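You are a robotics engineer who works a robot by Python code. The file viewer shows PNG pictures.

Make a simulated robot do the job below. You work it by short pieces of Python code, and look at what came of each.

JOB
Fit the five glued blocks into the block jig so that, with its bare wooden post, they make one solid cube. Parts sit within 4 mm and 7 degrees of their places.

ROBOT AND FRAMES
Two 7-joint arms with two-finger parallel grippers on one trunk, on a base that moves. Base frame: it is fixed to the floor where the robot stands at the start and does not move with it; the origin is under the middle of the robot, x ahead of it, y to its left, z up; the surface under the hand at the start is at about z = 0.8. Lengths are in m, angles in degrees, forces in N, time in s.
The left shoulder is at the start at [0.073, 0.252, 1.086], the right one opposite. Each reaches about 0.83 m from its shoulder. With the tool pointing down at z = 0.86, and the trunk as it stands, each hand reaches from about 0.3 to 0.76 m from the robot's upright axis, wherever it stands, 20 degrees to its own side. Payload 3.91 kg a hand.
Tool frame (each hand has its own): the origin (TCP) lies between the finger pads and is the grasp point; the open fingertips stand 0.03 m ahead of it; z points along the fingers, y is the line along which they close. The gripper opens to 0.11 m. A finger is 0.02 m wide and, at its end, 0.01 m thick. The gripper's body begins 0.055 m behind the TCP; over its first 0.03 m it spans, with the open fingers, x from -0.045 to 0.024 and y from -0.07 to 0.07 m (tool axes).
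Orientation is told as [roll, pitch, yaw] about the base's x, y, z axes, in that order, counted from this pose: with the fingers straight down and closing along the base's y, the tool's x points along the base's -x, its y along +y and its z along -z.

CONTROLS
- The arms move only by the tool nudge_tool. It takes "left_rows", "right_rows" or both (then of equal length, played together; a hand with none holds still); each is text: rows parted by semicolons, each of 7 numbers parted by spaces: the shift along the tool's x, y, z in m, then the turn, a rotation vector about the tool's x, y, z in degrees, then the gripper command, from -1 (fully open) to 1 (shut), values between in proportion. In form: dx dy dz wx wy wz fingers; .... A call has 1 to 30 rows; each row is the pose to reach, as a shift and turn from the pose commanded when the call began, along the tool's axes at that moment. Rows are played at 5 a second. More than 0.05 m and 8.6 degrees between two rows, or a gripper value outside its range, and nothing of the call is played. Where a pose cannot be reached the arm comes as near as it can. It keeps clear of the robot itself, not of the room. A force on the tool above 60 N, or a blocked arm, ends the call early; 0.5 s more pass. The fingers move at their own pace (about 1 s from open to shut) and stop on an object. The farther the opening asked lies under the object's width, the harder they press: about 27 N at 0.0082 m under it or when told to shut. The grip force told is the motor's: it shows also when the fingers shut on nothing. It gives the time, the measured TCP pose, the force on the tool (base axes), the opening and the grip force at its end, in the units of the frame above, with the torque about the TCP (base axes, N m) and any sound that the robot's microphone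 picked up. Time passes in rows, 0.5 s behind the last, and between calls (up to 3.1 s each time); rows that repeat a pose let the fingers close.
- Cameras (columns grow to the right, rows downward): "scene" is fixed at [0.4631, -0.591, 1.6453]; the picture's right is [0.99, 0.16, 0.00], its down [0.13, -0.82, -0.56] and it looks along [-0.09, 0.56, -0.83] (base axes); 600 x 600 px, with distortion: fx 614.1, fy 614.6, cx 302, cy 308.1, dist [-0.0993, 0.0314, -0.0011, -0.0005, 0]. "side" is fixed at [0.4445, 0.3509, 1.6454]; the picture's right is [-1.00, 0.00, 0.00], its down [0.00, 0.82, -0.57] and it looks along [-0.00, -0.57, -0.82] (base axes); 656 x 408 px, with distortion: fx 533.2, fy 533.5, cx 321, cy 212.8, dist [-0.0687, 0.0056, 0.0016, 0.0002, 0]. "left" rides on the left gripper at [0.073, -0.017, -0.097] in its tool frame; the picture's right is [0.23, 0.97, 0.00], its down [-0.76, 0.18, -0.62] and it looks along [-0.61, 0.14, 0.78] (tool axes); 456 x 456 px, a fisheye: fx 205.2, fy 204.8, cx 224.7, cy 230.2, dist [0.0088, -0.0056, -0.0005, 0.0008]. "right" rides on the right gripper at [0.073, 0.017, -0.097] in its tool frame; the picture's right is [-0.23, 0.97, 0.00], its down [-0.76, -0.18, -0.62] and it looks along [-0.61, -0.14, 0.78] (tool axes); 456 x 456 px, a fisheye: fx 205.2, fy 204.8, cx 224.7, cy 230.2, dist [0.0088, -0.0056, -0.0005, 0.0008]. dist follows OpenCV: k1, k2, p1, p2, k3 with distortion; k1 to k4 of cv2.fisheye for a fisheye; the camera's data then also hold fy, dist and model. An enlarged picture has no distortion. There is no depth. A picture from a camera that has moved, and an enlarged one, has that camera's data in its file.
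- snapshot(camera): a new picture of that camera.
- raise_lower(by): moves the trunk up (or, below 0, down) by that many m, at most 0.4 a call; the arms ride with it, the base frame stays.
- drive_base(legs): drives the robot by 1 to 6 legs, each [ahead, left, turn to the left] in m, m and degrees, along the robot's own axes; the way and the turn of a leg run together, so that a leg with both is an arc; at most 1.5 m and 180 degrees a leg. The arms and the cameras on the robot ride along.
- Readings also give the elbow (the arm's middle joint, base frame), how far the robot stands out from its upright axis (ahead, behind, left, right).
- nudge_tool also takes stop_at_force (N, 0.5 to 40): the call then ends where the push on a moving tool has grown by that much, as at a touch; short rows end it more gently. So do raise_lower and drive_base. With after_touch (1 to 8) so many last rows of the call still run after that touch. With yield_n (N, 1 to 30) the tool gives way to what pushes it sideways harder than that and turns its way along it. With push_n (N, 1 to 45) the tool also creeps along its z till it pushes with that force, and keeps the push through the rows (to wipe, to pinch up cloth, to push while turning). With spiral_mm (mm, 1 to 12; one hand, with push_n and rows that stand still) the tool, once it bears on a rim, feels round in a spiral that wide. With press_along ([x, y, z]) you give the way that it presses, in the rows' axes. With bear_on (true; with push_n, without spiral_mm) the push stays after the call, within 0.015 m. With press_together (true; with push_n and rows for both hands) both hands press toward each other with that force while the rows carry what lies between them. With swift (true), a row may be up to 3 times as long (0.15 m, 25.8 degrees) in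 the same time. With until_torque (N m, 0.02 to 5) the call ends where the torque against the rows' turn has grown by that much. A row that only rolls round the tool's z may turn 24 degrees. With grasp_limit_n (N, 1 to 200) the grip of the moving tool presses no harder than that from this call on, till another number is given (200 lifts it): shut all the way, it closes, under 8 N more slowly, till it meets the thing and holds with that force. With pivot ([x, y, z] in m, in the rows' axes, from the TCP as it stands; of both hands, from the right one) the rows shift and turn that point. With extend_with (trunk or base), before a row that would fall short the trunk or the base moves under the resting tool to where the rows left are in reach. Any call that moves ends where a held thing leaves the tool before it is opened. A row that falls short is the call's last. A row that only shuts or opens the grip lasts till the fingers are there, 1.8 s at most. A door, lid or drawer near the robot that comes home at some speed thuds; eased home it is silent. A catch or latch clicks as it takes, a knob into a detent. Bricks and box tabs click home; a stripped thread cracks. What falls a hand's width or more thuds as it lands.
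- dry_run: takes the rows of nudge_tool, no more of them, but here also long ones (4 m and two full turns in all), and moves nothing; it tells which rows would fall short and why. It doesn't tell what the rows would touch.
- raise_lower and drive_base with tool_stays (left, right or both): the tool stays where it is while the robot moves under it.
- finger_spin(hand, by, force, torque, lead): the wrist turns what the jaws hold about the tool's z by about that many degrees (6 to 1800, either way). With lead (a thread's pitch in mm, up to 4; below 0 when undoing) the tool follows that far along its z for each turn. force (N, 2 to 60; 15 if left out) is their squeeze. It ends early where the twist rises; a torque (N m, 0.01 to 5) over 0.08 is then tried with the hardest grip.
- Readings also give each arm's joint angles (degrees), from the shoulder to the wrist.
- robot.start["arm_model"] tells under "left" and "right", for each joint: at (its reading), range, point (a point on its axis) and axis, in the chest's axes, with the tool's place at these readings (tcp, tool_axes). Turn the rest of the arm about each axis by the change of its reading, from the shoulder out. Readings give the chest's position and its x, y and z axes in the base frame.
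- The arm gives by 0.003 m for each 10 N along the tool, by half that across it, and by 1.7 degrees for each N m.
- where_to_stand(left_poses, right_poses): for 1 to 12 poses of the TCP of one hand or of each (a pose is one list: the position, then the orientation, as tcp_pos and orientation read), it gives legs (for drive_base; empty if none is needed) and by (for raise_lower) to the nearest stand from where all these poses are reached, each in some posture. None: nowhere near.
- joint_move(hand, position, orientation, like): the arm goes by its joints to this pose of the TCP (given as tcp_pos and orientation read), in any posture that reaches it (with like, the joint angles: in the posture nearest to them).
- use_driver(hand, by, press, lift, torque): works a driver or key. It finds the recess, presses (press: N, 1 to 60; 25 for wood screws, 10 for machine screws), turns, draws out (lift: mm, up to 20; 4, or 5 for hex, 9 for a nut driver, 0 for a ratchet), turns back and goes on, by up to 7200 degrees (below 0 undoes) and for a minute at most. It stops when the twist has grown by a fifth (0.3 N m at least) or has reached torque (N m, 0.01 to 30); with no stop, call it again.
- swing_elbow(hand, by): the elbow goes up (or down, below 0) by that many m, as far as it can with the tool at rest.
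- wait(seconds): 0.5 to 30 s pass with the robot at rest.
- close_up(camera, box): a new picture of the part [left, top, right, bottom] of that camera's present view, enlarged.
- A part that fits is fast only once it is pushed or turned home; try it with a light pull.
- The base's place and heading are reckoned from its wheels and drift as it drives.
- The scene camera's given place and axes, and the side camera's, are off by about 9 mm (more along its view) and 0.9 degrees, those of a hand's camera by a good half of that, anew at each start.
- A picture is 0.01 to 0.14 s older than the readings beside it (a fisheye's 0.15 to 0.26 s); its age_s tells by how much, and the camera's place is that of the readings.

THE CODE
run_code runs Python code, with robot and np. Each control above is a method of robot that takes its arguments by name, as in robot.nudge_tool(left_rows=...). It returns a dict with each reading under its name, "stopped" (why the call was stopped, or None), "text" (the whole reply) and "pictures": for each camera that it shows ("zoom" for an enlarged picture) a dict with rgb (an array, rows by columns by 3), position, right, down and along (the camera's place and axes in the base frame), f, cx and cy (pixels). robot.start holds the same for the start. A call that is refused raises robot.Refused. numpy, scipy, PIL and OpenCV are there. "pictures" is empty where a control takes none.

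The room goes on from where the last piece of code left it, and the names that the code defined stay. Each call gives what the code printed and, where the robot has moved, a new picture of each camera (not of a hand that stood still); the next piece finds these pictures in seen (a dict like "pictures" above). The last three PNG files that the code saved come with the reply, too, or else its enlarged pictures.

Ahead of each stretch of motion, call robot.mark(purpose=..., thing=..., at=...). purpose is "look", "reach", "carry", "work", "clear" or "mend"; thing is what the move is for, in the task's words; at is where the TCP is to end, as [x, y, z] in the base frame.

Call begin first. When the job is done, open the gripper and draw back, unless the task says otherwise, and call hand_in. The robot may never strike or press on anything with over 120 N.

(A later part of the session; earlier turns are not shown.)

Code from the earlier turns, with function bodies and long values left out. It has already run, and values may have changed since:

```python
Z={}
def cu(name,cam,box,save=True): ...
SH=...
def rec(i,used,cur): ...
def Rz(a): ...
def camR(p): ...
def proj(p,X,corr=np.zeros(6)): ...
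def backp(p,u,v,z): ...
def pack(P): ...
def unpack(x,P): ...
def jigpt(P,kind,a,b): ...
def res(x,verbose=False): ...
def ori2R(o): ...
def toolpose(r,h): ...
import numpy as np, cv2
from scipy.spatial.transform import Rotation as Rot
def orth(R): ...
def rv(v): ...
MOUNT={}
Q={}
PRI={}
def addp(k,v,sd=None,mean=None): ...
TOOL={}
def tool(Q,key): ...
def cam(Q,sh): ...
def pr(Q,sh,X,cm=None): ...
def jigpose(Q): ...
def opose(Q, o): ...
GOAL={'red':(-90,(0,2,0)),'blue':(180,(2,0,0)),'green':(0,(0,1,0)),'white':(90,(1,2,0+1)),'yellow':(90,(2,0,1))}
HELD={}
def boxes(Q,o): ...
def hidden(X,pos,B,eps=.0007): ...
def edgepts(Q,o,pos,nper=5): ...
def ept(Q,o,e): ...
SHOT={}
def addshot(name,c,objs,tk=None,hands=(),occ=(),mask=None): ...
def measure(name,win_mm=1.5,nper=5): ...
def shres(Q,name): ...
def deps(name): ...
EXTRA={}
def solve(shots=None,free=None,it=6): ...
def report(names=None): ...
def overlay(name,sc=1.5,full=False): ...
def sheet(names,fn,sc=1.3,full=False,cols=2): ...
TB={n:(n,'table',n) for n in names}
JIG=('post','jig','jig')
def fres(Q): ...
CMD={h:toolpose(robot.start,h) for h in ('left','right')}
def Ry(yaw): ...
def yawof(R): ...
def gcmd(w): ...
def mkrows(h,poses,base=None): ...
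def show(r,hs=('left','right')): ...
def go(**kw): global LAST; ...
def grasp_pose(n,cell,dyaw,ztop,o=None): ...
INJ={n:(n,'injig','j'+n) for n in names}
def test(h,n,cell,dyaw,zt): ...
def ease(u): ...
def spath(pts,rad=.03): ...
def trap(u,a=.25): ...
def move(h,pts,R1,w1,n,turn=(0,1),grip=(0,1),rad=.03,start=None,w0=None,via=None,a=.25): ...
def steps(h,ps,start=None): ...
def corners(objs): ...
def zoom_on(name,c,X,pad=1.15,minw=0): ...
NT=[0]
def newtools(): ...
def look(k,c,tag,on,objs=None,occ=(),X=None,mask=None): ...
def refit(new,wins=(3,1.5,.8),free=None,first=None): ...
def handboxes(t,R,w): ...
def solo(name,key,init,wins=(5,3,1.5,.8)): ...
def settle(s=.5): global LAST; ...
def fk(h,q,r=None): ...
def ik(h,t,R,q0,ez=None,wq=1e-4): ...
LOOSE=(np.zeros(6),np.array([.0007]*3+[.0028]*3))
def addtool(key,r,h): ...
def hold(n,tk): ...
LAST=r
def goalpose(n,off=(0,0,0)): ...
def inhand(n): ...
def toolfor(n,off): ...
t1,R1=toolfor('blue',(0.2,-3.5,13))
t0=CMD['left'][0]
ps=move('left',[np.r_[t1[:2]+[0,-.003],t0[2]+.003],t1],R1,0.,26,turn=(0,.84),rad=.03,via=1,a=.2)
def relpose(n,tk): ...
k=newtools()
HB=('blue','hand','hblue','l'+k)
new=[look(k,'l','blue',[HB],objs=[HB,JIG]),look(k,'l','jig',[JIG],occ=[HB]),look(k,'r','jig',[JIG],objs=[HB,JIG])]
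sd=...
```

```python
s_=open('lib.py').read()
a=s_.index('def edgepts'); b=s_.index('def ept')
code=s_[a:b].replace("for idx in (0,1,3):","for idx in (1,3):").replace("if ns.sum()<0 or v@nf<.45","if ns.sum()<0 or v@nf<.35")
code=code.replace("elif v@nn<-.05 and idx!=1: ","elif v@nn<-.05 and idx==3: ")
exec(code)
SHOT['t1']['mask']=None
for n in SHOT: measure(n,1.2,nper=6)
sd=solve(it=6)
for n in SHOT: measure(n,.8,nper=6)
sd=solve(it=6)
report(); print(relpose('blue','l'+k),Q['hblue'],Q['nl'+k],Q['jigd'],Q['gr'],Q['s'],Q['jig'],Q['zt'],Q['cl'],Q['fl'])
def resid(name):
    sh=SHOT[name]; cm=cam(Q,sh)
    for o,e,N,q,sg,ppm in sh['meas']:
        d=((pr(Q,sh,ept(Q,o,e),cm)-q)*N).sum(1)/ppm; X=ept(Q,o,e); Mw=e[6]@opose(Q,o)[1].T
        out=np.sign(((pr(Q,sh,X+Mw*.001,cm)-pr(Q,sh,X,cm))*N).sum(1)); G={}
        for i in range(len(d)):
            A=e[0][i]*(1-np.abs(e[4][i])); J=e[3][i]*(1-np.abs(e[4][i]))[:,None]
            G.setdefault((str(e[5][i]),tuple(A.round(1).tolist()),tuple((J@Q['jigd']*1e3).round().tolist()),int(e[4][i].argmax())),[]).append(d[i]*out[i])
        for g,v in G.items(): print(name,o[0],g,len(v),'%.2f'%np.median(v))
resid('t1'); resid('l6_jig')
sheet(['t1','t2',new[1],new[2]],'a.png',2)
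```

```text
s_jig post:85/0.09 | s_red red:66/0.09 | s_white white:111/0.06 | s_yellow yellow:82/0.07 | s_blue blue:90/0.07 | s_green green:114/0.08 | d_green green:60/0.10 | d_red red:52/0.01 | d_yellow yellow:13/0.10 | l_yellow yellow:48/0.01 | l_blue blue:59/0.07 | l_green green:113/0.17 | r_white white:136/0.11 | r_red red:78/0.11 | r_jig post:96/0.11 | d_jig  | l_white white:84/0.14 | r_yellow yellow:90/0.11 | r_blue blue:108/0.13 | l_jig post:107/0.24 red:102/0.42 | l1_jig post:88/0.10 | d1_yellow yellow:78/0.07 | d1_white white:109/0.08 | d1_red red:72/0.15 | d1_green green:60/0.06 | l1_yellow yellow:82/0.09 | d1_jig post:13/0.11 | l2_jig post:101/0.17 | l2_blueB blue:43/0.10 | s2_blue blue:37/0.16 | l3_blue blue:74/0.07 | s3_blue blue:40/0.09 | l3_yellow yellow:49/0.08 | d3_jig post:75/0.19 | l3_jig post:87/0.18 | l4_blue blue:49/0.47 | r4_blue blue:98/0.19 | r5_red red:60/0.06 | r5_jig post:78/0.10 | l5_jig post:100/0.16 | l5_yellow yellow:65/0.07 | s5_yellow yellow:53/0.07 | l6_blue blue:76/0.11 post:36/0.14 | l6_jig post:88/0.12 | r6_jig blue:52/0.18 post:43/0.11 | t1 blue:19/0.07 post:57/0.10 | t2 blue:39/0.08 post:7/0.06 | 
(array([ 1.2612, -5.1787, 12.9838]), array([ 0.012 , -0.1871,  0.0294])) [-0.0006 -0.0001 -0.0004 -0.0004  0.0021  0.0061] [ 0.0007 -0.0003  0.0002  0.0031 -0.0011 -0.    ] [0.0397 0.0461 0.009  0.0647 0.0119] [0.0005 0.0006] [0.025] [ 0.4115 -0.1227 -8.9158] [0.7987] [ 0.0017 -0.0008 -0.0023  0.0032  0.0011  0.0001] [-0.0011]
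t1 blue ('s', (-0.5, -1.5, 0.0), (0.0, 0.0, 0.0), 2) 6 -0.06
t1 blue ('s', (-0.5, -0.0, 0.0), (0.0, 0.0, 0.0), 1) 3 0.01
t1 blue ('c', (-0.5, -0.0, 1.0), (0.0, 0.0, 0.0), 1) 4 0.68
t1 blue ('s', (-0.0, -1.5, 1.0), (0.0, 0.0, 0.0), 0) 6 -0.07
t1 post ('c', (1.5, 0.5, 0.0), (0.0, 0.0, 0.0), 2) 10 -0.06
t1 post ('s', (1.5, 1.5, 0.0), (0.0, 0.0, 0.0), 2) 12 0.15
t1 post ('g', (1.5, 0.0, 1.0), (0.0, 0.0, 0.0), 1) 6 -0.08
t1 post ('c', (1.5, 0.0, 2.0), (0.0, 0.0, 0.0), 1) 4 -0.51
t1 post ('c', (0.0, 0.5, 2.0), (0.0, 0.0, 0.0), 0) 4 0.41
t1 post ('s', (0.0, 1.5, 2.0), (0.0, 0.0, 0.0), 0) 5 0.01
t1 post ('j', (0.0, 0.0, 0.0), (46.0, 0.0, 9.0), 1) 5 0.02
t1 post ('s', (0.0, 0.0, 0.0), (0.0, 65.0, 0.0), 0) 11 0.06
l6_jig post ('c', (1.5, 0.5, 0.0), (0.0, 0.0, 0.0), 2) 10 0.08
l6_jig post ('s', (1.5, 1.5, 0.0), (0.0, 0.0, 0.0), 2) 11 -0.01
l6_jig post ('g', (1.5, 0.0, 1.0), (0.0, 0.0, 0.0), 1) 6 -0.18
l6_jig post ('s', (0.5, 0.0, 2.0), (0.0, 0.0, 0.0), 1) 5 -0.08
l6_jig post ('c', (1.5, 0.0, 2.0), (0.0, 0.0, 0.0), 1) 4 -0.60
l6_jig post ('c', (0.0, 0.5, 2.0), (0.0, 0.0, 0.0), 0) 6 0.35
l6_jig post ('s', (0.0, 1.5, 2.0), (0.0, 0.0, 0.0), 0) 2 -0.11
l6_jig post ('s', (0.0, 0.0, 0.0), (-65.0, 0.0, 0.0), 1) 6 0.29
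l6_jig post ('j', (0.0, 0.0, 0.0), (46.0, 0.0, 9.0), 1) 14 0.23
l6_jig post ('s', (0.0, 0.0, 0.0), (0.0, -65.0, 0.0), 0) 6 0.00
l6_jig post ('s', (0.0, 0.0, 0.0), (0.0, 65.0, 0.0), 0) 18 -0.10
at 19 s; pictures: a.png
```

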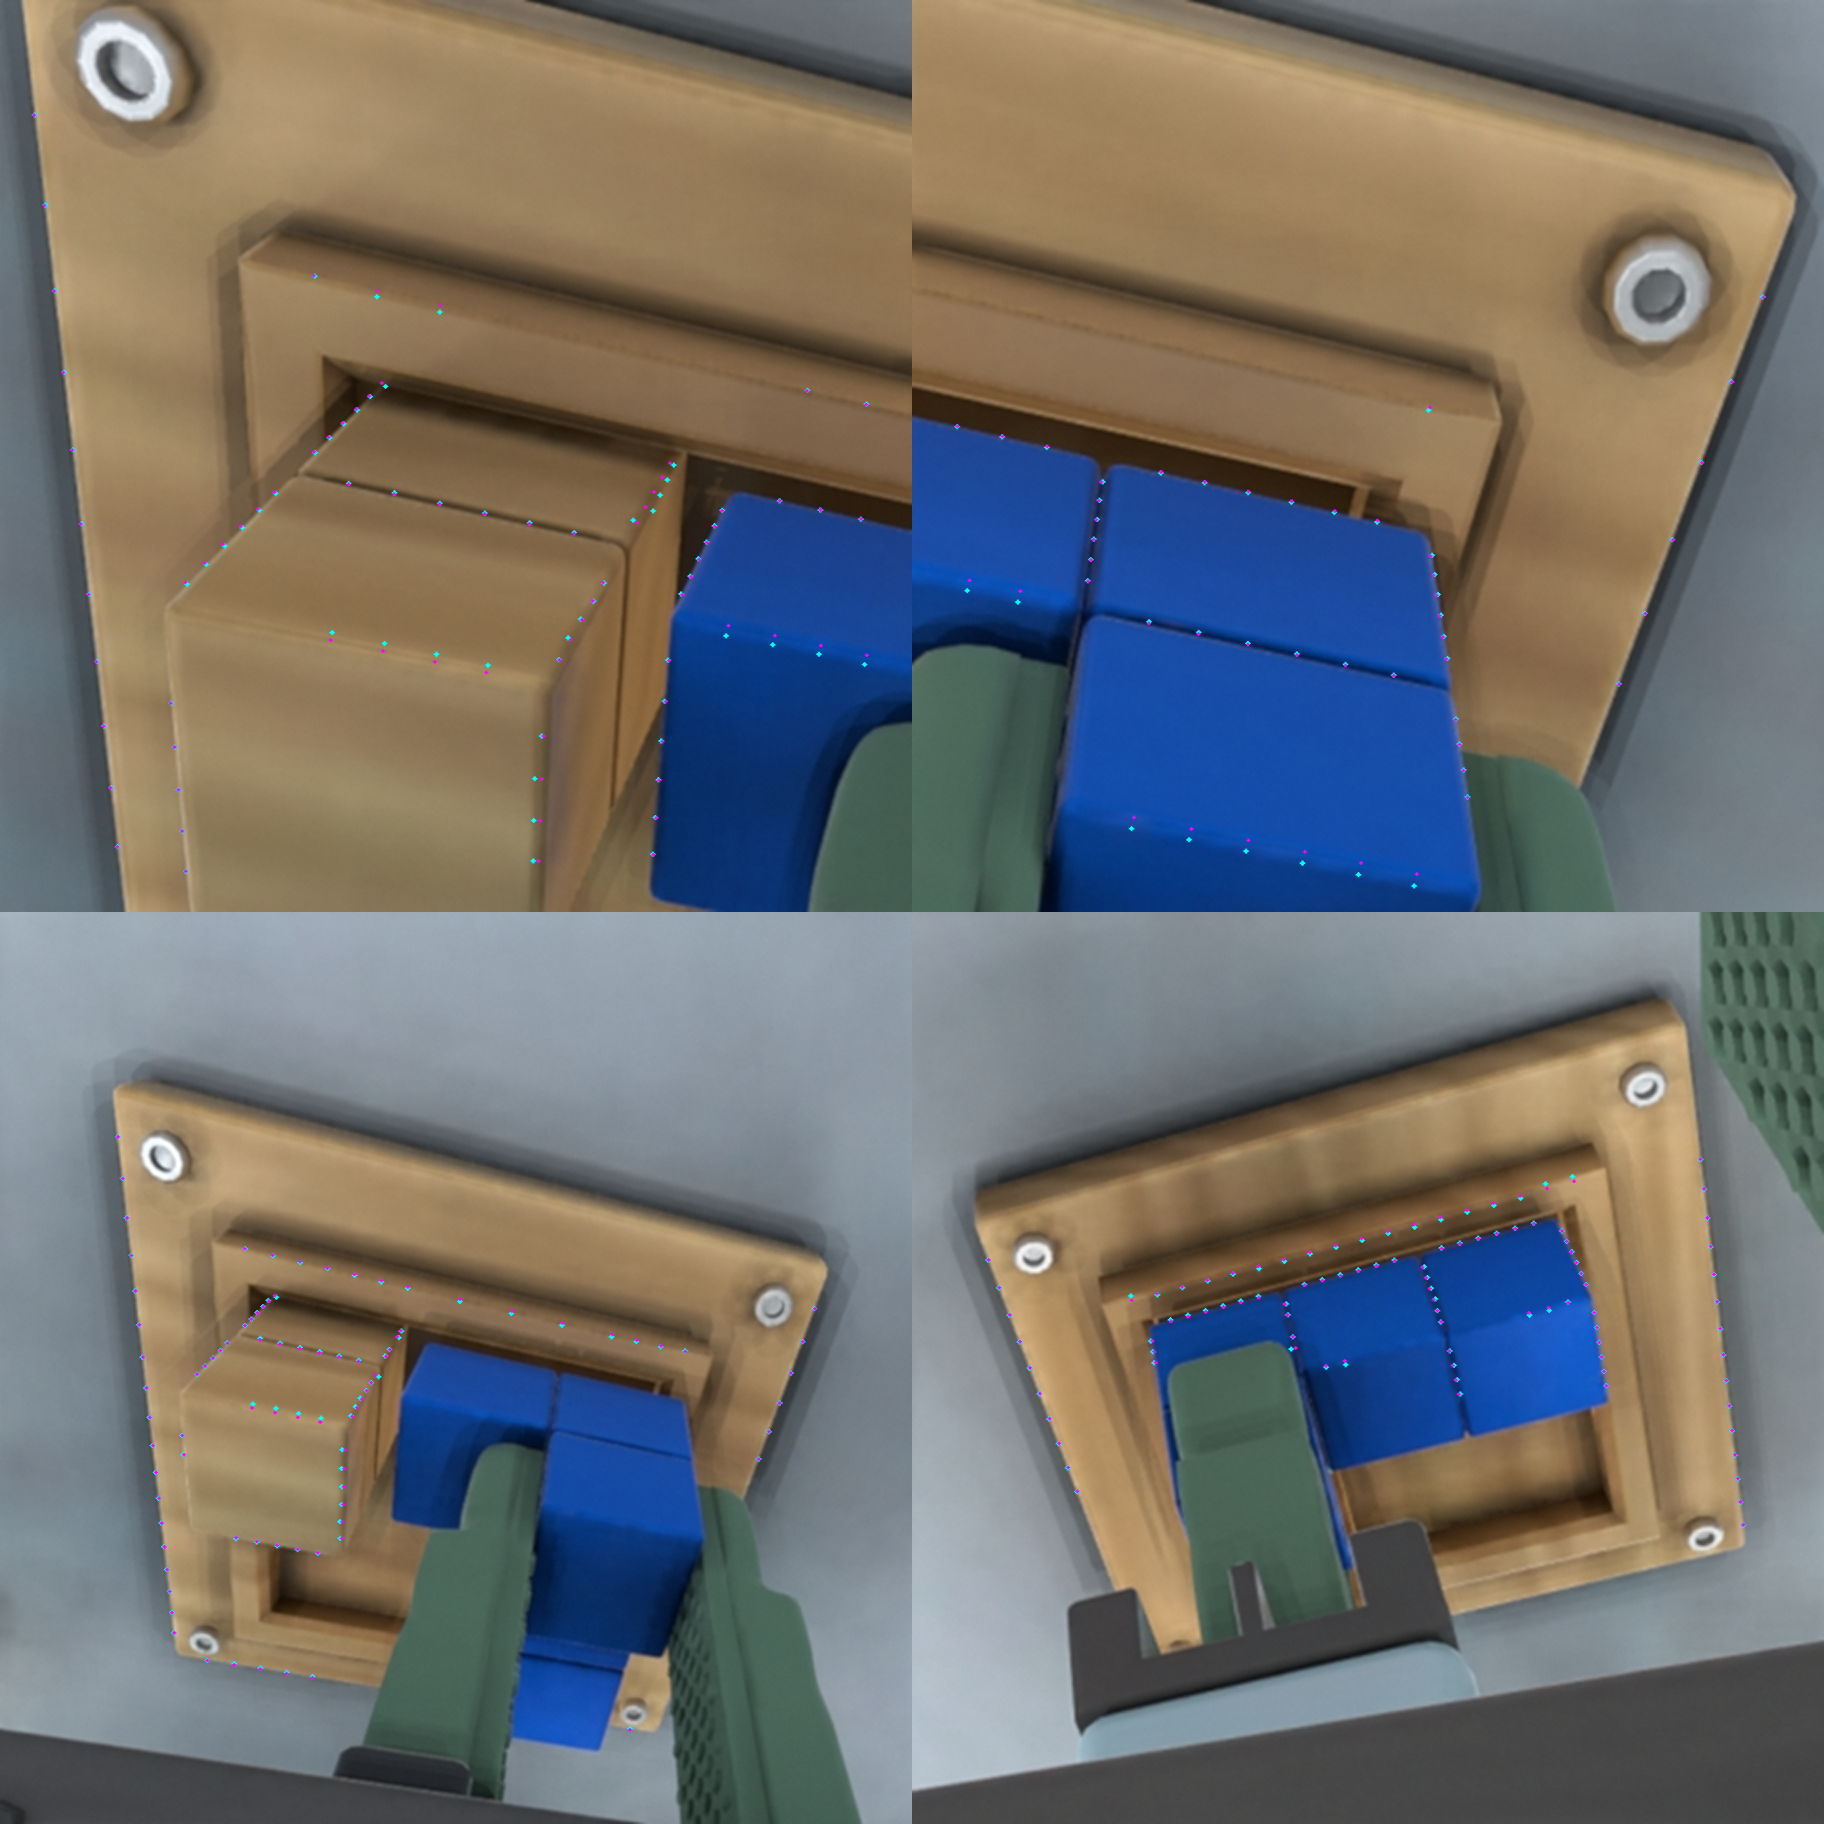

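```python
s_=open('lib.py').read(); a=s_.index('def measure'); b=s_.index('def shres')
exec(s_[a:b].replace("'c':.35","'c':.6").replace("'j':.15","'j':.25").replace("nper=5","nper=6"))
def rehold(n,old):
    """keep the earlier pictures on their own in-hand pose"""
    key='h'+n+old; HELD[key]=HELD['h'+n]; Q[key]=Q['h'+n].copy(); PRI[key]=PRI['h'+n]
    for sh in SHOT.values():
        f=lambda o:(o[0],o[1],key,o[3]) if o[1]=='hand' and o[2]=='h'+n and o[3][1:]==old else o
        sh['objs']=[f(o) for o in sh['objs']]; sh['occ']=[f(o) for o in sh['occ']]; sh['meas']=[(f(m[0]),)+tuple(m[1:]) for m in sh['meas']]
    EXTRA['link'+key]=({key,'h'+n},lambda Q:(Q[key]-Q['h'+n])/np.array([.0005,.0003,.0004,.005,.01,.005]))
rehold('blue','4'); Q['jigd'][0]=.0385; PRI['jigd'][0][0]=.0385
for w in (1.2,.8):
    for n in SHOT: measure(n,w)
    sd=solve(it=5)
report(['l4_blue','t1','t2','r6_jig']); print(relpose('blue','l'+k),Q['hblue'],Q['hblue4'])
def relcmd(h,n,tk,off,rot=True):
    """command that takes the held block from where it is seen to its place + off (mm)"""
    tp,Rp=opose(Q,(n,'hand','h'+n,tk)); tg,Rg=goalpose(n,off); tt,_=tool(Q,tk); D=Rg@Rp.T if rot else np.eye(3)
    th=inhand(n); cen=tp+Rp@((np.mean(SH[n],0)+[0,0,.5])*.025); cg=tg+Rg@((np.mean(SH[n],0)+[0,0,.5])*.025)
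    tn=cg+D@(tt-cen); return CMD[h][0]+(tn-tt),D@CMD[h][1]
offs=[(.8,-3.6,12.4),(.25,-1.3,11.6),(.1,-.5,10.4),(.1,-.5,8),(.1,-.5,5),(.1,-.5,2.3),(.1,-.5,.5),(.1,-.5,-.7)]
ps=[relcmd('left','blue','l'+k,o)+(0.,) for o in offs]
robot.mark(purpose='carry',thing='blue block',at=ps[-1][0].tolist())
r=go(left=ps,stop_at_force=6)
k=newtools(); rehold('blue','6'); HB=('blue','hand','hblue','l'+k)
def lookin(k,c,n,H,placed):
    nm=[look(k,c,n,[H],objs=[H,JIG]+placed),look(k,c,'jig',[JIG],objs=[H,JIG]+placed)]
    return nm
new=lookin(k,'l','blue',HB,[])+[look(k,'r','jig',[JIG],objs=[HB,JIG])]
for w in (2.5,1.2,.8):
    for n in new: measure(n,w)
    sd=solve(None,['hblue','nl'+k,'nr'+k])
report(new); print(relpose('blue','l'+k),Q['hblue'],(tool(Q,'l'+k)[0]-CMD['left'][0])*1e3)
sheet(new,'a.png',1.4,cols=3)
```

```text
l4_blue blue:73/0.06 | t1 blue:18/0.02 post:55/0.10 | t2 blue:39/0.04 post:7/0.08 | r6_jig blue:52/0.14 post:45/0.23 | 
(array([ 1.3398, -5.2218, 13.5847]), array([-0.2404,  0.0061, -0.024 ])) [-0.0005 -0.0002 -0.0003 -0.0043 -0.0009  0.0064] [ 0.0007 -0.0005 -0.0004  0.0004  0.0009  0.0064]
left off aim mm [ 0.459  -1.0052  1.0269] deg [ 0.178   0.1799 -0.1266]
t 21.3 stopped None
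left [0.4322, -0.1514, 0.8682] [-0.2, -0.4, 171.2] F [-1.6, 2.3, 1.9] T [0.09, 0.04, 0.03] w 0.0236 27.1 q [123.7, -12.4, -97.4, 76.0, -85.3, 83.2, 79.1] el [0.3917, 0.1508, 1.0939]
chest [0.0561, 0.0006, 1.0919] base [0.0002, -0.0004, -0.0]
["left joints allow a turn about the tool's z of: [250.0, -90.0]"]
l7_blue blue:54/0.15 post:39/0.17 | l7_jig blue:51/0.26 post:78/0.12 | r7_jig blue:25/0.17 post:38/0.12 | 
(array([ 0.517 ,  0.1753, -0.1647]), array([0.2658, 0.2248, 0.0107])) [ 0.0002 -0.0006 -0.0006  0.0015  0.0034  0.0051] [ 0.8427 -1.5205  1.1834]
at 21 s; pictures: scene, left, side, a.png
```

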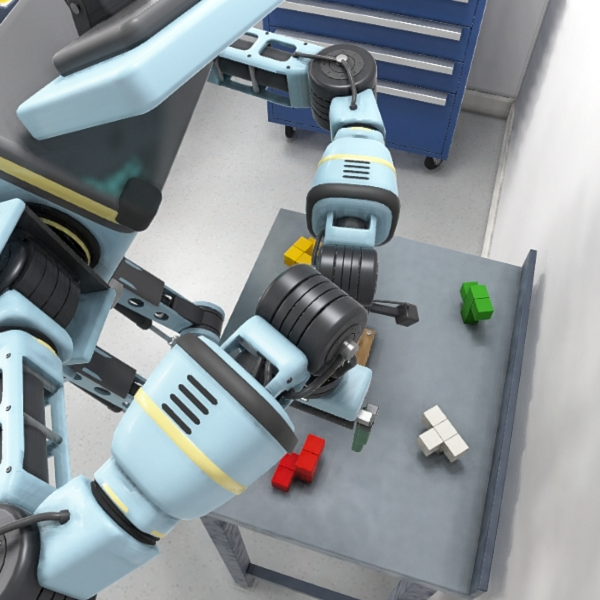

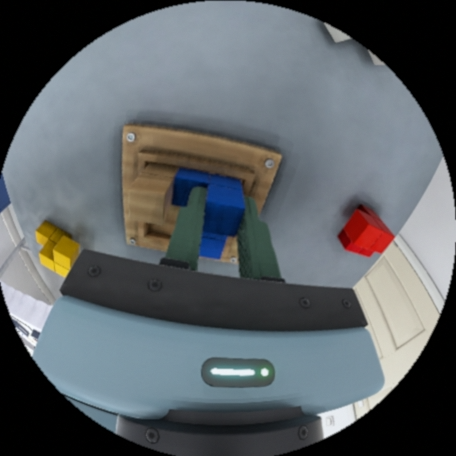

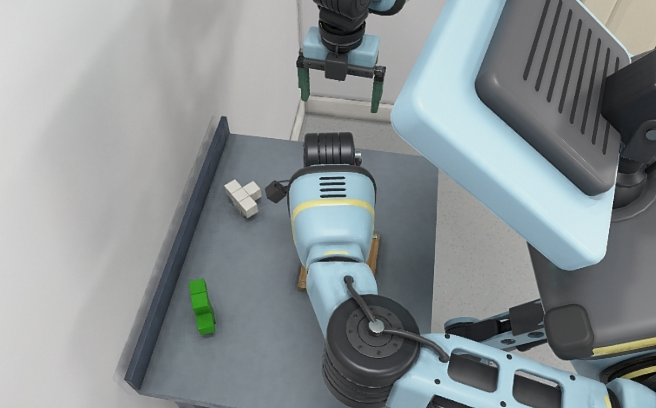

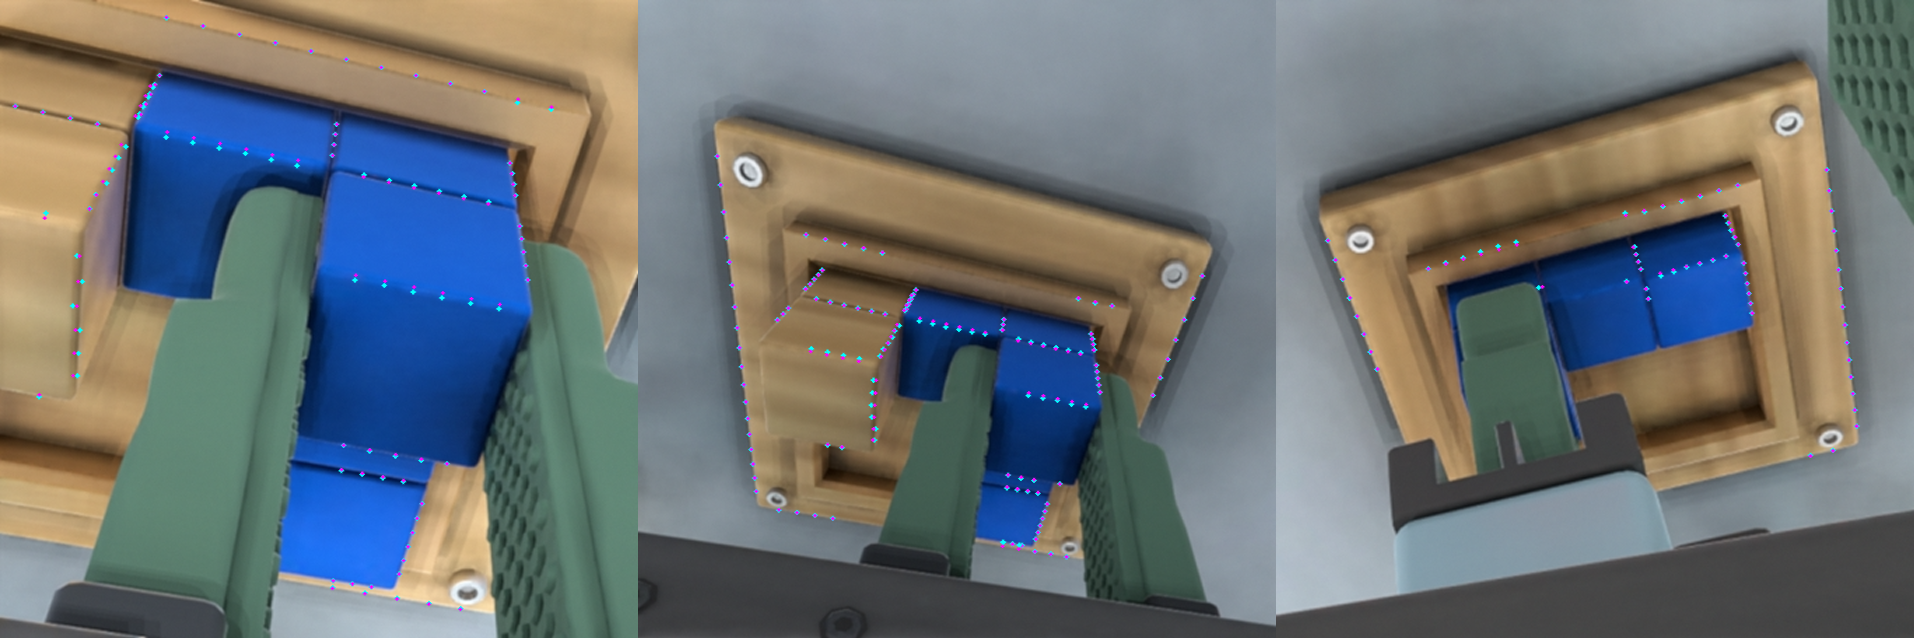

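```python
done=set()
for n,sh in SHOT.items():
    if sh['tk'] and sh['tk'] not in done:
        done.add(sh['tk']); t,R=TOOL[sh['tk']]; print(sh['tk'],R.T@(sh['p']['position']-t)*1e3,Rot.from_matrix(R.T@sh['R']@MOUNT[sh['c']][1].T).as_rotvec(degrees=True))
Z['t3']=robot.close_up(camera='left',box=[130,140,206,216])['pictures']['zoom']; addshot('t3','l',[HB,JIG],tk='l'+k,hands=SHOT[new[0]]['hands'])
Z['t4']=robot.close_up(camera='left',box=[196,145,272,221])['pictures']['zoom']; addshot('t4','l',[HB,JIG],tk='l'+k,hands=SHOT[new[0]]['hands'])
for n in ('t3','t4'): measure(n,.8)
sheet(['t3','t4'],'a.png',2)
```

```text
l0 [ 73.6 -17.  -97.8] [0. 0. 0.]
r0 [ 72.5294  17.     -97.8267] [-0.0243 -0.077   0.0093]
l1 [ 73.4389 -18.07   -97.4442] [ 0.0344  0.02   -0.0447]
l2 [ 73.8779 -15.0423 -97.103 ] [-0.0174  0.0323 -0.0724]
l3 [ 74.1446 -16.6332 -96.7296] [ 0.1245 -0.0245  0.063 ]
l4 [ 74.0978 -17.4509 -96.6992] [ 0.0875 -0.0489 -0.0332]
r4 [ 72.5294  17.1    -97.8267] [ 0.0008 -0.0675  0.0011]
r5 [ 72.5747  16.1855 -97.2441] [ 0.0636 -0.0883 -0.0042]
l5 [ 74.1988 -17.4992 -96.7692] [ 0.0219 -0.0799 -0.0601]
l6 [ 72.3931 -17.1755 -96.2177] [-0.1094 -0.0118  0.1126]
r6 [ 72.7862  17.3312 -98.4673] [ 0.0346 -0.0157  0.1567]
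l7 [ 72.9468 -17.6068 -97.3508] [ 0.0853  0.2417 -0.055 ]
r7 [ 72.8099  17.4287 -98.567 ] [ 0.0447 -0.0035  0.1472]
at 21 s; pictures: a.png
```

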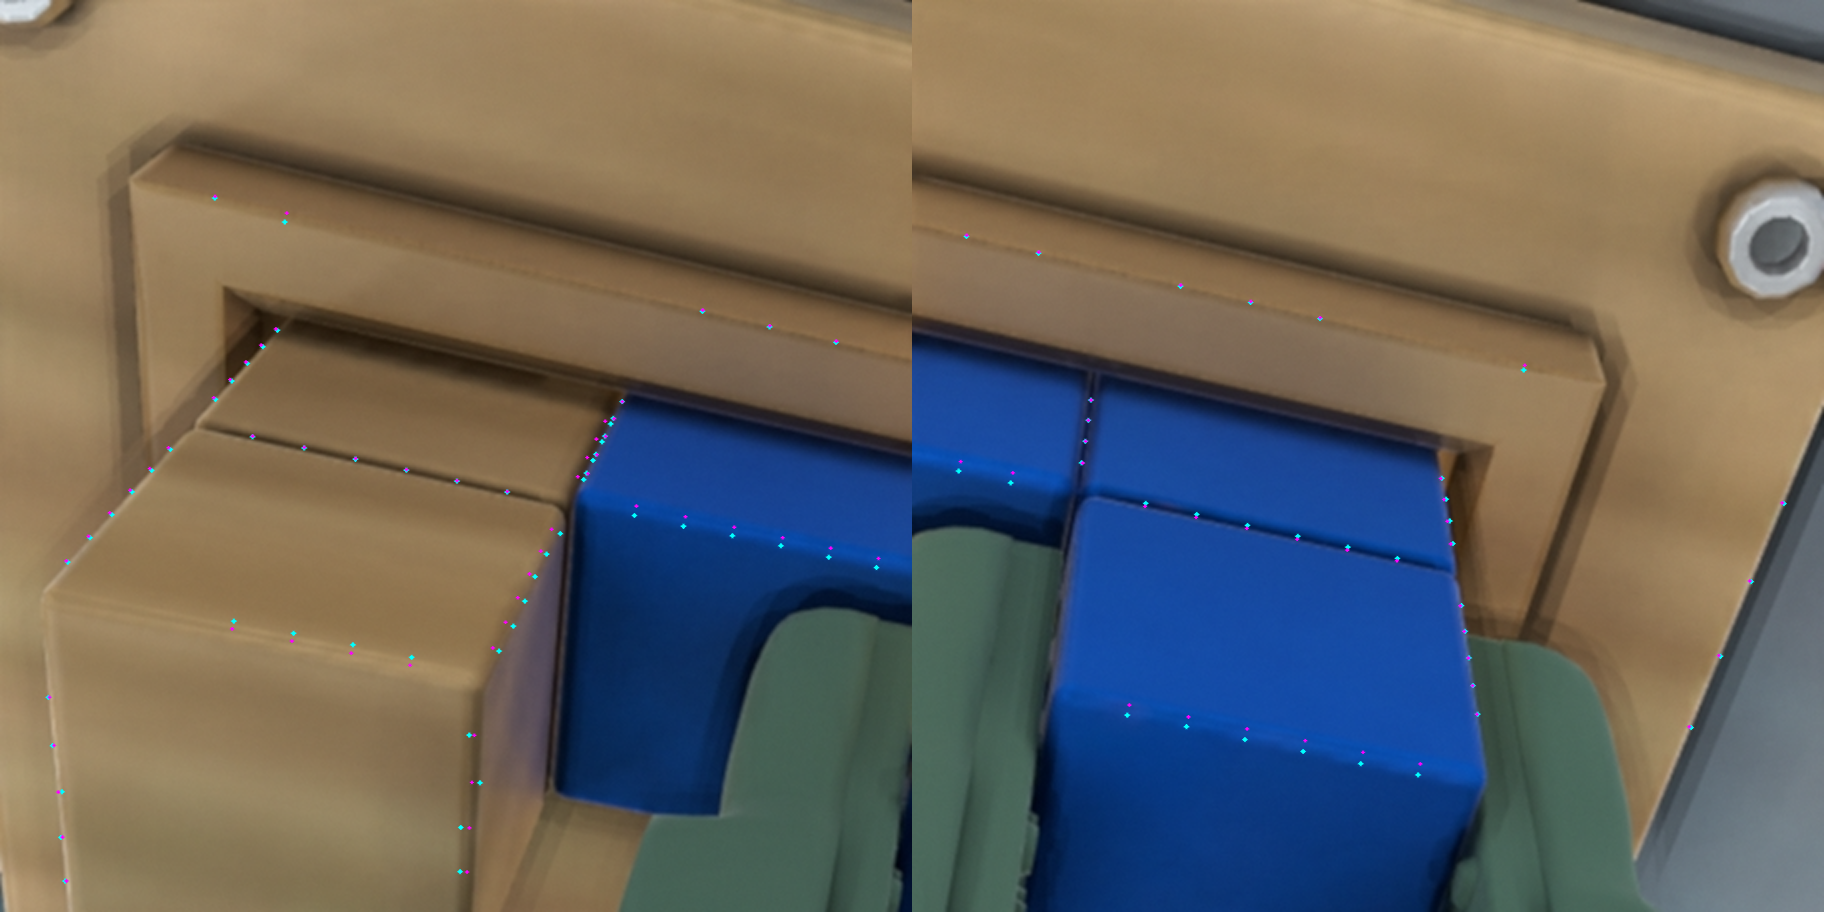

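```python
for c,sg in (('l',1),('r',-1)): MOUNT[c]=(np.array([.0733,-.017*sg,-.0974]),MOUNT[c][1])
def cam(Q,sh):
    c=sh['c']
    if c in 'lr':
        t,Rt=tool(Q,sh['tk']); pos=t+Rt@MOUNT[c][0]; R=Rt@MOUNT[c][1]
    else: R=sh['R']; pos=sh['p']['position']
    k=Q['c'+c]; return pos+R@k[:3],R@rv(k[3:])
FUSED=set()
def fuse():
    for sh in SHOT.values():
        tk=sh['tk']
        if tk and tk not in FUSED:
            FUSED.add(tk); t,R=TOOL[tk]; R2=sh['R']@MOUNT[sh['c']][1].T; d=Rot.from_matrix(R2@R.T).as_rotvec()
            t2=sh['p']['position']-R2@MOUNT[sh['c']][0]; m=np.r_[(t2-t)/2,d/2]
            PRI['n'+tk]=(m,LOOSE[1]*.8); Q['n'+tk]=Q['n'+tk]+2*m if Q['n'+tk].any() else m.copy()
fuse()
EXTRA['fing']=({'fing','cl','cr','fl','fr'},fres)
sd=solve(it=5)
for w in (1.2,.8):
    for n in SHOT: measure(n,w)
    sd=solve(it=5)
report(['l4_blue','t1','t2','r6_jig','t3','t4','l7_blue','l7_jig','r7_jig'])
print(relpose('blue','l7'),'\n',Q['hblue'],Q['hblue6'],Q['hblue4'],(tool(Q,'l7')[0]-CMD['left'][0])*1e3)
for kk in ('s','gr','zt','jigd','jig','cl','cr','fl','fr','red','fing'): print(kk,Q[kk],sd[kk])
print({kk:(Q[kk]-PRI[kk][0]).round(4).tolist() for kk in Q if kk[:2]=='nl'})
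```

```text
l4_blue blue:74/0.04 | t1 blue:19/0.03 post:56/0.10 | t2 blue:40/0.04 post:8/0.05 | r6_jig blue:52/0.10 post:45/0.11 | t3 blue:10/0.59 post:45/0.15 | t4 blue:27/0.13 post:10/0.02 | l7_blue blue:55/0.08 post:39/0.18 | l7_jig blue:53/0.18 post:78/0.12 | r7_jig blue:27/0.11 post:38/0.14 | 
(array([0.6992, 0.2991, 0.0848]), array([0.2278, 0.1133, 0.0071])) 
 [ 0.0004 -0.     -0.0005 -0.0008  0.0015  0.0054] [ 0.0004 -0.     -0.0005 -0.0018  0.0015  0.0051] [ 0.0003 -0.     -0.0004 -0.0013 -0.0006  0.0064] [ 0.9631 -0.6493  0.9107]
s [0.025] [0.]
gr [0.0005 0.0006] [0.0001 0.0001]
zt [0.7975] [0.0004]
jigd [0.0385 0.046  0.0088 0.0646 0.0118] [0.002  0.0001 0.0003 0.0001 0.0001]
jig [ 0.4117 -0.1225 -8.9185] [0.0002 0.0002 0.0834]
cl [ 0.0016 -0.0018 -0.001   0.0026  0.0013  0.0005] [0.0002 0.0003 0.0004 0.0012 0.0012 0.0012]
cr [0.0036 0.0012 0.0057 0.0098 0.0111 0.0049] [0.0003 0.0004 0.0007 0.0015 0.0014 0.0015]
fl [-0.0004] [0.0014]
fr [0.0008] [0.0014]
red [  0.3815  -0.3288 -13.7342] [0.0004 0.0004 0.1228]
fing [0.0096 0.0556 0.0316] [0.0002 0.0002 0.0005]
{'nl0': [0.0002, -0.0005, -0.0002, 0.0011, 0.0012, 0.0004], 'nl1': [-0.0005, 0.0008, 0.0001, 0.0005, 0.001, 0.0004], 'nl2': [0.0006, -0.0002, 0.0011, -0.0019, -0.0007, -0.0012], 'nl3': [-0.0008, 0.0, 0.0001, 0.0002, 0.0002, -0.0001], 'nl4': [0.0001, 0.0002, -0.0, 0.0003, -0.0002, 0.0002], 'nl5': [0.0001, 0.0002, -0.0004, 0.0008, 0.0006, -0.0004], 'nl6': [0.0006, 0.0, -0.0001, 0.002, -0.0002, -0.0008], 'nl7': [0.0004, 0.0, 0.0001, -0.0018, 0.0012, 0.0002]}
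at 21 s; pictures: none, as the robot has not moved
```

```python
Rj=jigpose(Q)[1]; t0,Rc=CMD['left']
ps=[(t0+Rj@np.array([-.1,-.3,.4])*1e-3,Rc,0.),(t0+Rj@np.array([-.2,-.7,.5])*1e-3,Rc,0.)]
r=go(left=ps)
def newtools():
    NT[0]+=1; k=str(NT[0]); addtool('l'+k,LAST,'left'); addtool('r'+k,LAST,'right'); return k
def fitnew(new,free,wins=(2.5,1.2,.8)):
    fuse()
    for w in wins:
        for n in new: measure(n,w)
        sd=solve(None,free,it=4)
    report(new); return sd
old=k; k=newtools(); rehold('blue',old); HB=('blue','hand','hblue','l'+k)
new=lookin(k,'l','blue',HB,[])+[look(k,'r','jig',[JIG],objs=[HB,JIG])]
sd=fitnew(new,['hblue','nl'+k,'nr'+k])
print(relpose('blue','l'+k),Q['hblue'],(tool(Q,'l'+k)[0]-CMD['left'][0])*1e3)
sheet(new[:2],'a.png',2)
```

```text
left off aim mm [ 0.6651 -0.5447  0.5269] deg [ 0.2768  0.1647 -0.1271]
t 21.8 stopped None
left [0.4321, -0.1516, 0.8682] [-0.3, -0.4, 171.2] F [-0.6, 2.6, 3.4] T [0.06, 0.0, 0.02] w 0.0236 27.0 q [123.7, -12.5, -97.4, 75.9, -85.3, 83.3, 79.1] el [0.3932, 0.1505, 1.0937]
chest [0.056, 0.0006, 1.0918] base [0.0002, -0.0004, -0.0]
["left joints allow a turn about the tool's z of: [250.0, -90.0]"]
l8_blue blue:56/0.08 post:38/0.18 | l8_jig blue:56/0.19 post:82/0.10 | r8_jig blue:28/0.13 post:40/0.11 | 
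(array([0.6772, 0.1414, 0.0867]), array([0.3528, 0.1426, 0.0098])) [ 0.0004 -0.0001 -0.0005 -0.0008  0.0014  0.0055] [ 1.2497 -0.3049  0.4591]
at 22 s; pictures: scene, side, a.png
```

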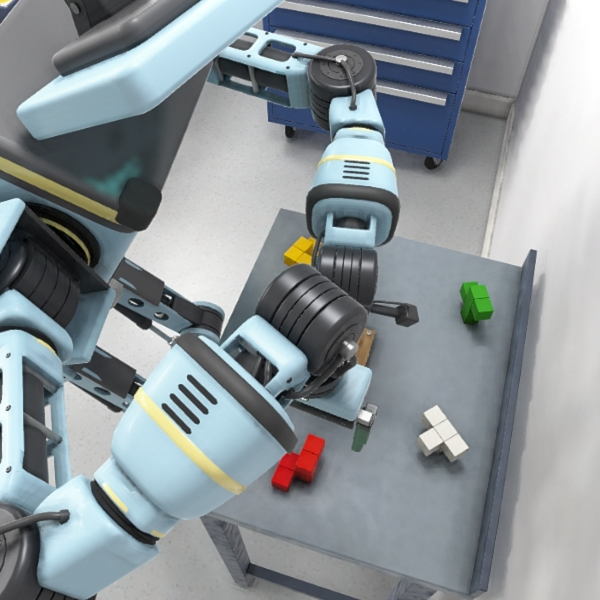

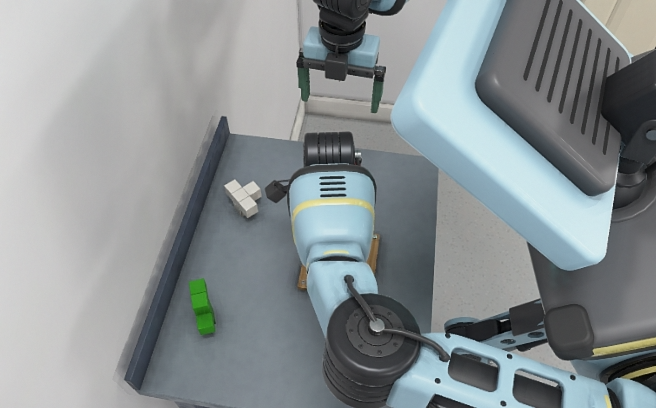

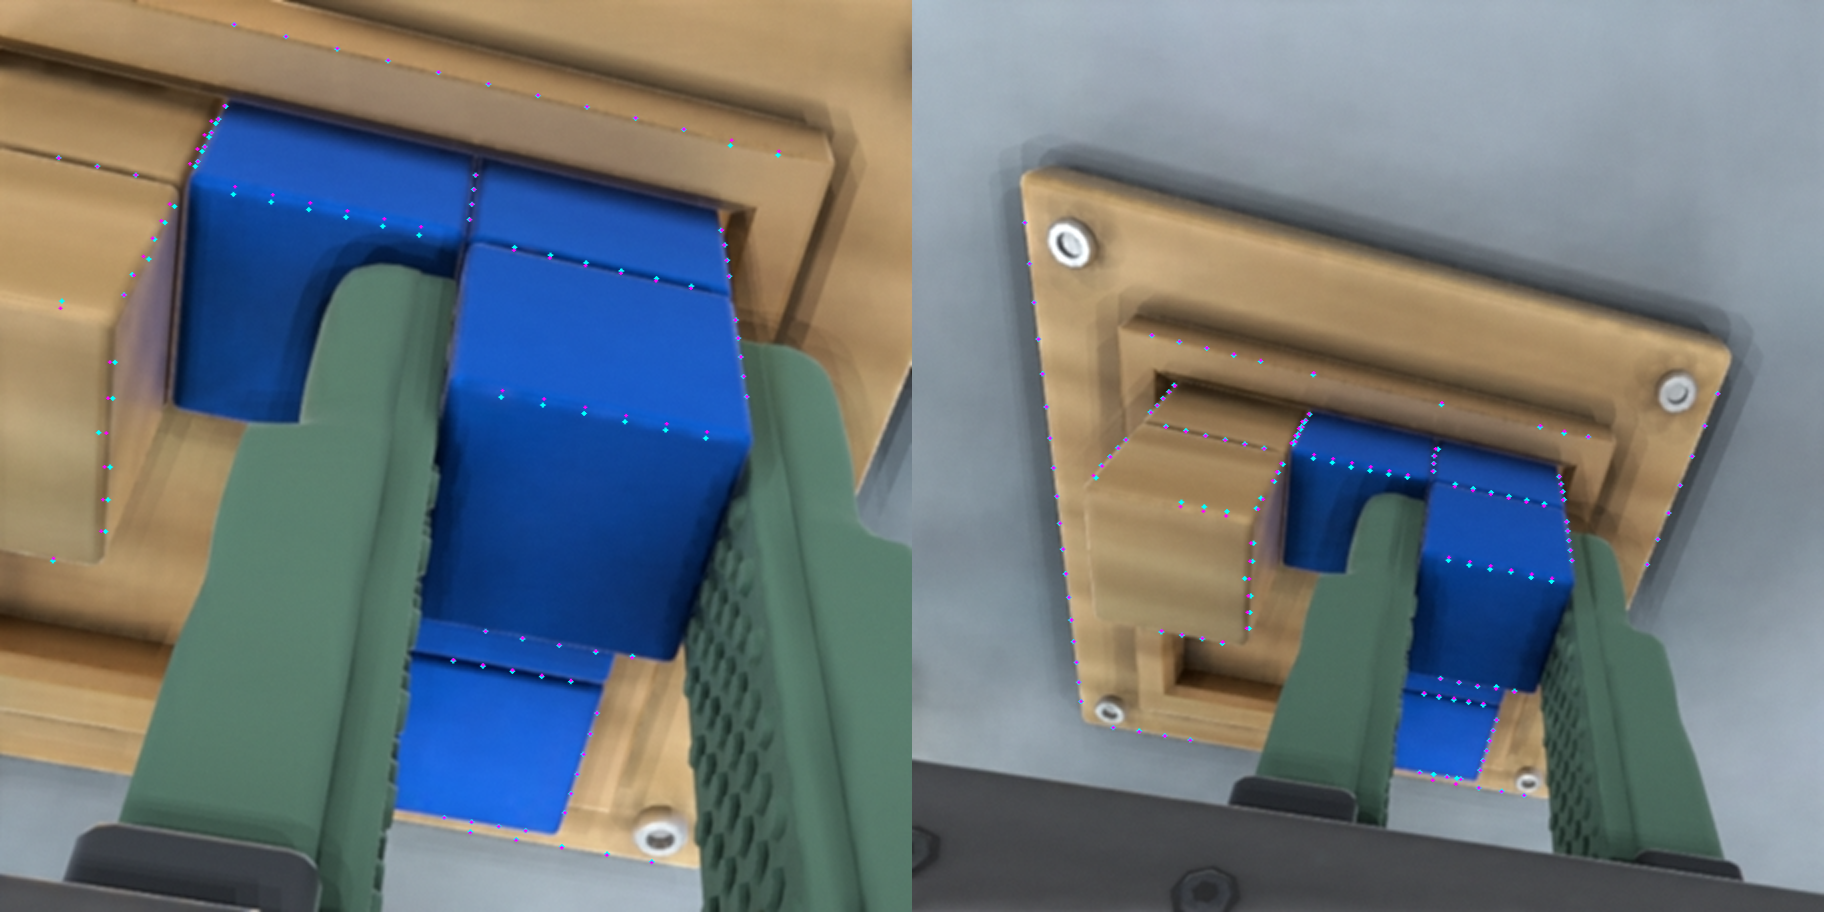

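```python
t0,Rc=CMD['left']
ps=[(t0+Rj@np.array([0,-.1,1.0])*1e-3,Rc,0.),(t0+Rj@np.array([0,-.3,1.4])*1e-3,Rc,0.),(t0+Rj@np.array([0,-.3,1.3])*1e-3,Rc,0.)]
r=go(left=ps)
old=k; k=newtools(); rehold('blue',old); HB=('blue','hand','hblue','l'+k)
new=lookin(k,'l','blue',HB,[])+[look(k,'r','jig',[JIG],objs=[HB,JIG])]
sd=fitnew(new,['hblue','nl'+k,'nr'+k])
print(relpose('blue','l'+k),Q['hblue'],(tool(Q,'l'+k)[0]-CMD['left'][0])*1e3)
sheet(new[:2],'a.png',1.5)
```

```text
left off aim mm [ 1.1116 -0.7483  0.4269] deg [ 0.178   0.1799 -0.1266]
t 22.8 stopped None
left [0.4325, -0.1521, 0.8694] [-0.2, -0.4, 171.2] F [-0.8, -0.5, -0.1] T [-0.01, -0.01, 0.0] w 0.0236 27.3 q [123.7, -12.5, -97.3, 76.0, -85.2, 83.3, 79.2] el [0.3925, 0.1535, 1.0919]
chest [0.0562, 0.0004, 1.0918] base [0.0002, -0.0004, -0.0]
["left joints allow a turn about the tool's z of: [250.0, -90.0]"]
l9_blue blue:61/0.07 post:38/0.13 | l9_jig blue:62/0.20 post:77/0.10 | r9_jig blue:25/0.09 post:38/0.09 | 
(array([ 0.7155, -0.9169,  0.8205]), array([0.2437, 0.0963, 0.0072])) [ 0.0003 -0.     -0.0005 -0.0013  0.0013  0.0054] [ 1.1725 -0.9003 -0.1542]
at 23 s; pictures: scene, side, a.png
```

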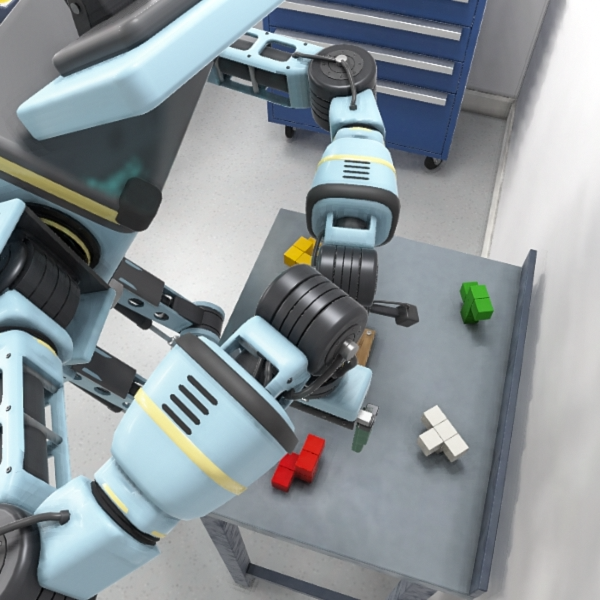

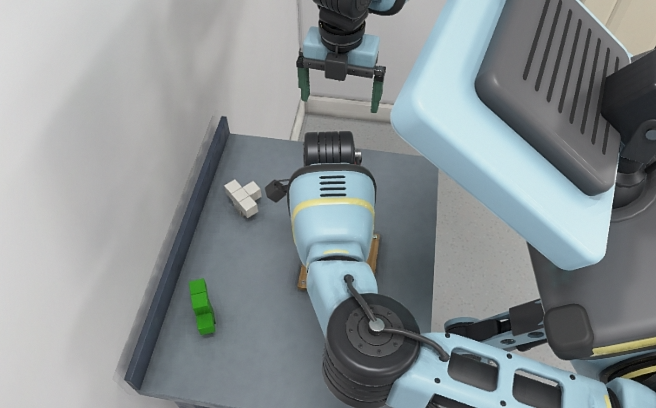

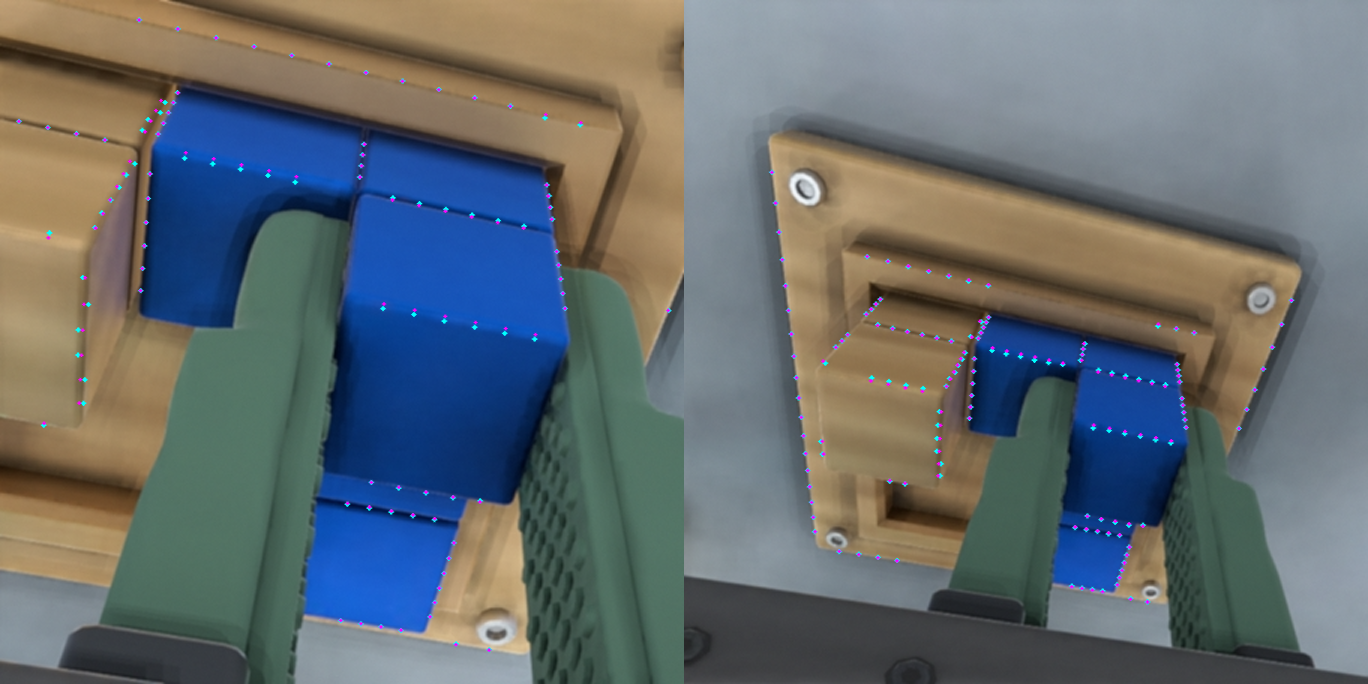

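```python
t0,Rc=CMD['left']; t0=t0+[0,0,-.0006]
robot.mark(purpose='clear',thing='blue block',at=(t0+[0,0,.05]).tolist())
ps=[(t0,Rc,0.),(t0,Rc,.037)]+move('left',[t0+[0,0,.05]],Rc,.037,4,start=(t0,Rc),w0=.037)
r=go(left=ps)
k=newtools(); Q['jblue'][:]=[.0007,-.0009,0,0,0,0]; PRI['jblue']=(np.zeros(6),np.array([.002,.002,.00005,.0005,.0005,.02]))
new=[look(k,'l','jig',[JIG],objs=[JIG,INJ['blue']]),look(k,'l','blue',[INJ['blue']],objs=[JIG,INJ['blue']]),look(k,'r','jig',[JIG],objs=[JIG,INJ['blue']])]
sd=fitnew(new,['jblue','nl'+k,'nr'+k]); print(Q['jblue'])
tr,Rr=grasp_pose('red',(1,1-.08),90,.06); ty,Ryl=grasp_pose('yellow',(0,1.06),90,.06)
pl=move('left',[CMD['left'][0]+[-.01,.03,.02],ty+[0,0,.075],ty+[0,0,.035]],Ryl,.05,17,turn=(0,.95),via=-1)
prr=move('right',[tr+[0,0,.08],tr+[0,0,.035]],Rr,.05,17)
print(steps('left',pl),steps('right',prr)); print(robot.dry_run(left_rows=mkrows('left',pl),right_rows=mkrows('right',prr))['text'])
sheet(new,'a.png',1.3,cols=3)
```

```text
left off aim mm [ 0.0116  0.1517 -0.5731] deg [ 0.178   0.1799 -0.1266]
t 24.6 stopped None
left [0.4314, -0.1512, 0.9178] [-0.2, -0.4, 171.2] F [0.2, -0.4, -0.5] T [0.04, 0.01, -0.03] w 0.0364 0.0 q [128.0, -12.0, -93.2, 76.4, -82.0, 87.3, 79.2] el [0.3932, 0.1534, 1.1201]
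chest [0.0562, 0.0003, 1.0918] base [0.0002, -0.0004, -0.0]
["left joints allow a turn about the tool's z of: [250.0, -90.0]"]
l10_jig post:82/0.08 blue:58/0.07 | l10_blue post:36/0.14 blue:62/0.06 | r10_jig post:57/0.12 blue:61/0.11 | 
[ 0.0004 -0.0008  0.     -0.      0.0001 -0.0005]
(np.float64(0.0206), np.float64(8.0)) (np.float64(0.0108), np.float64(0.0))
every row is in reach
at 25 s; pictures: scene, left, side, a.png
```

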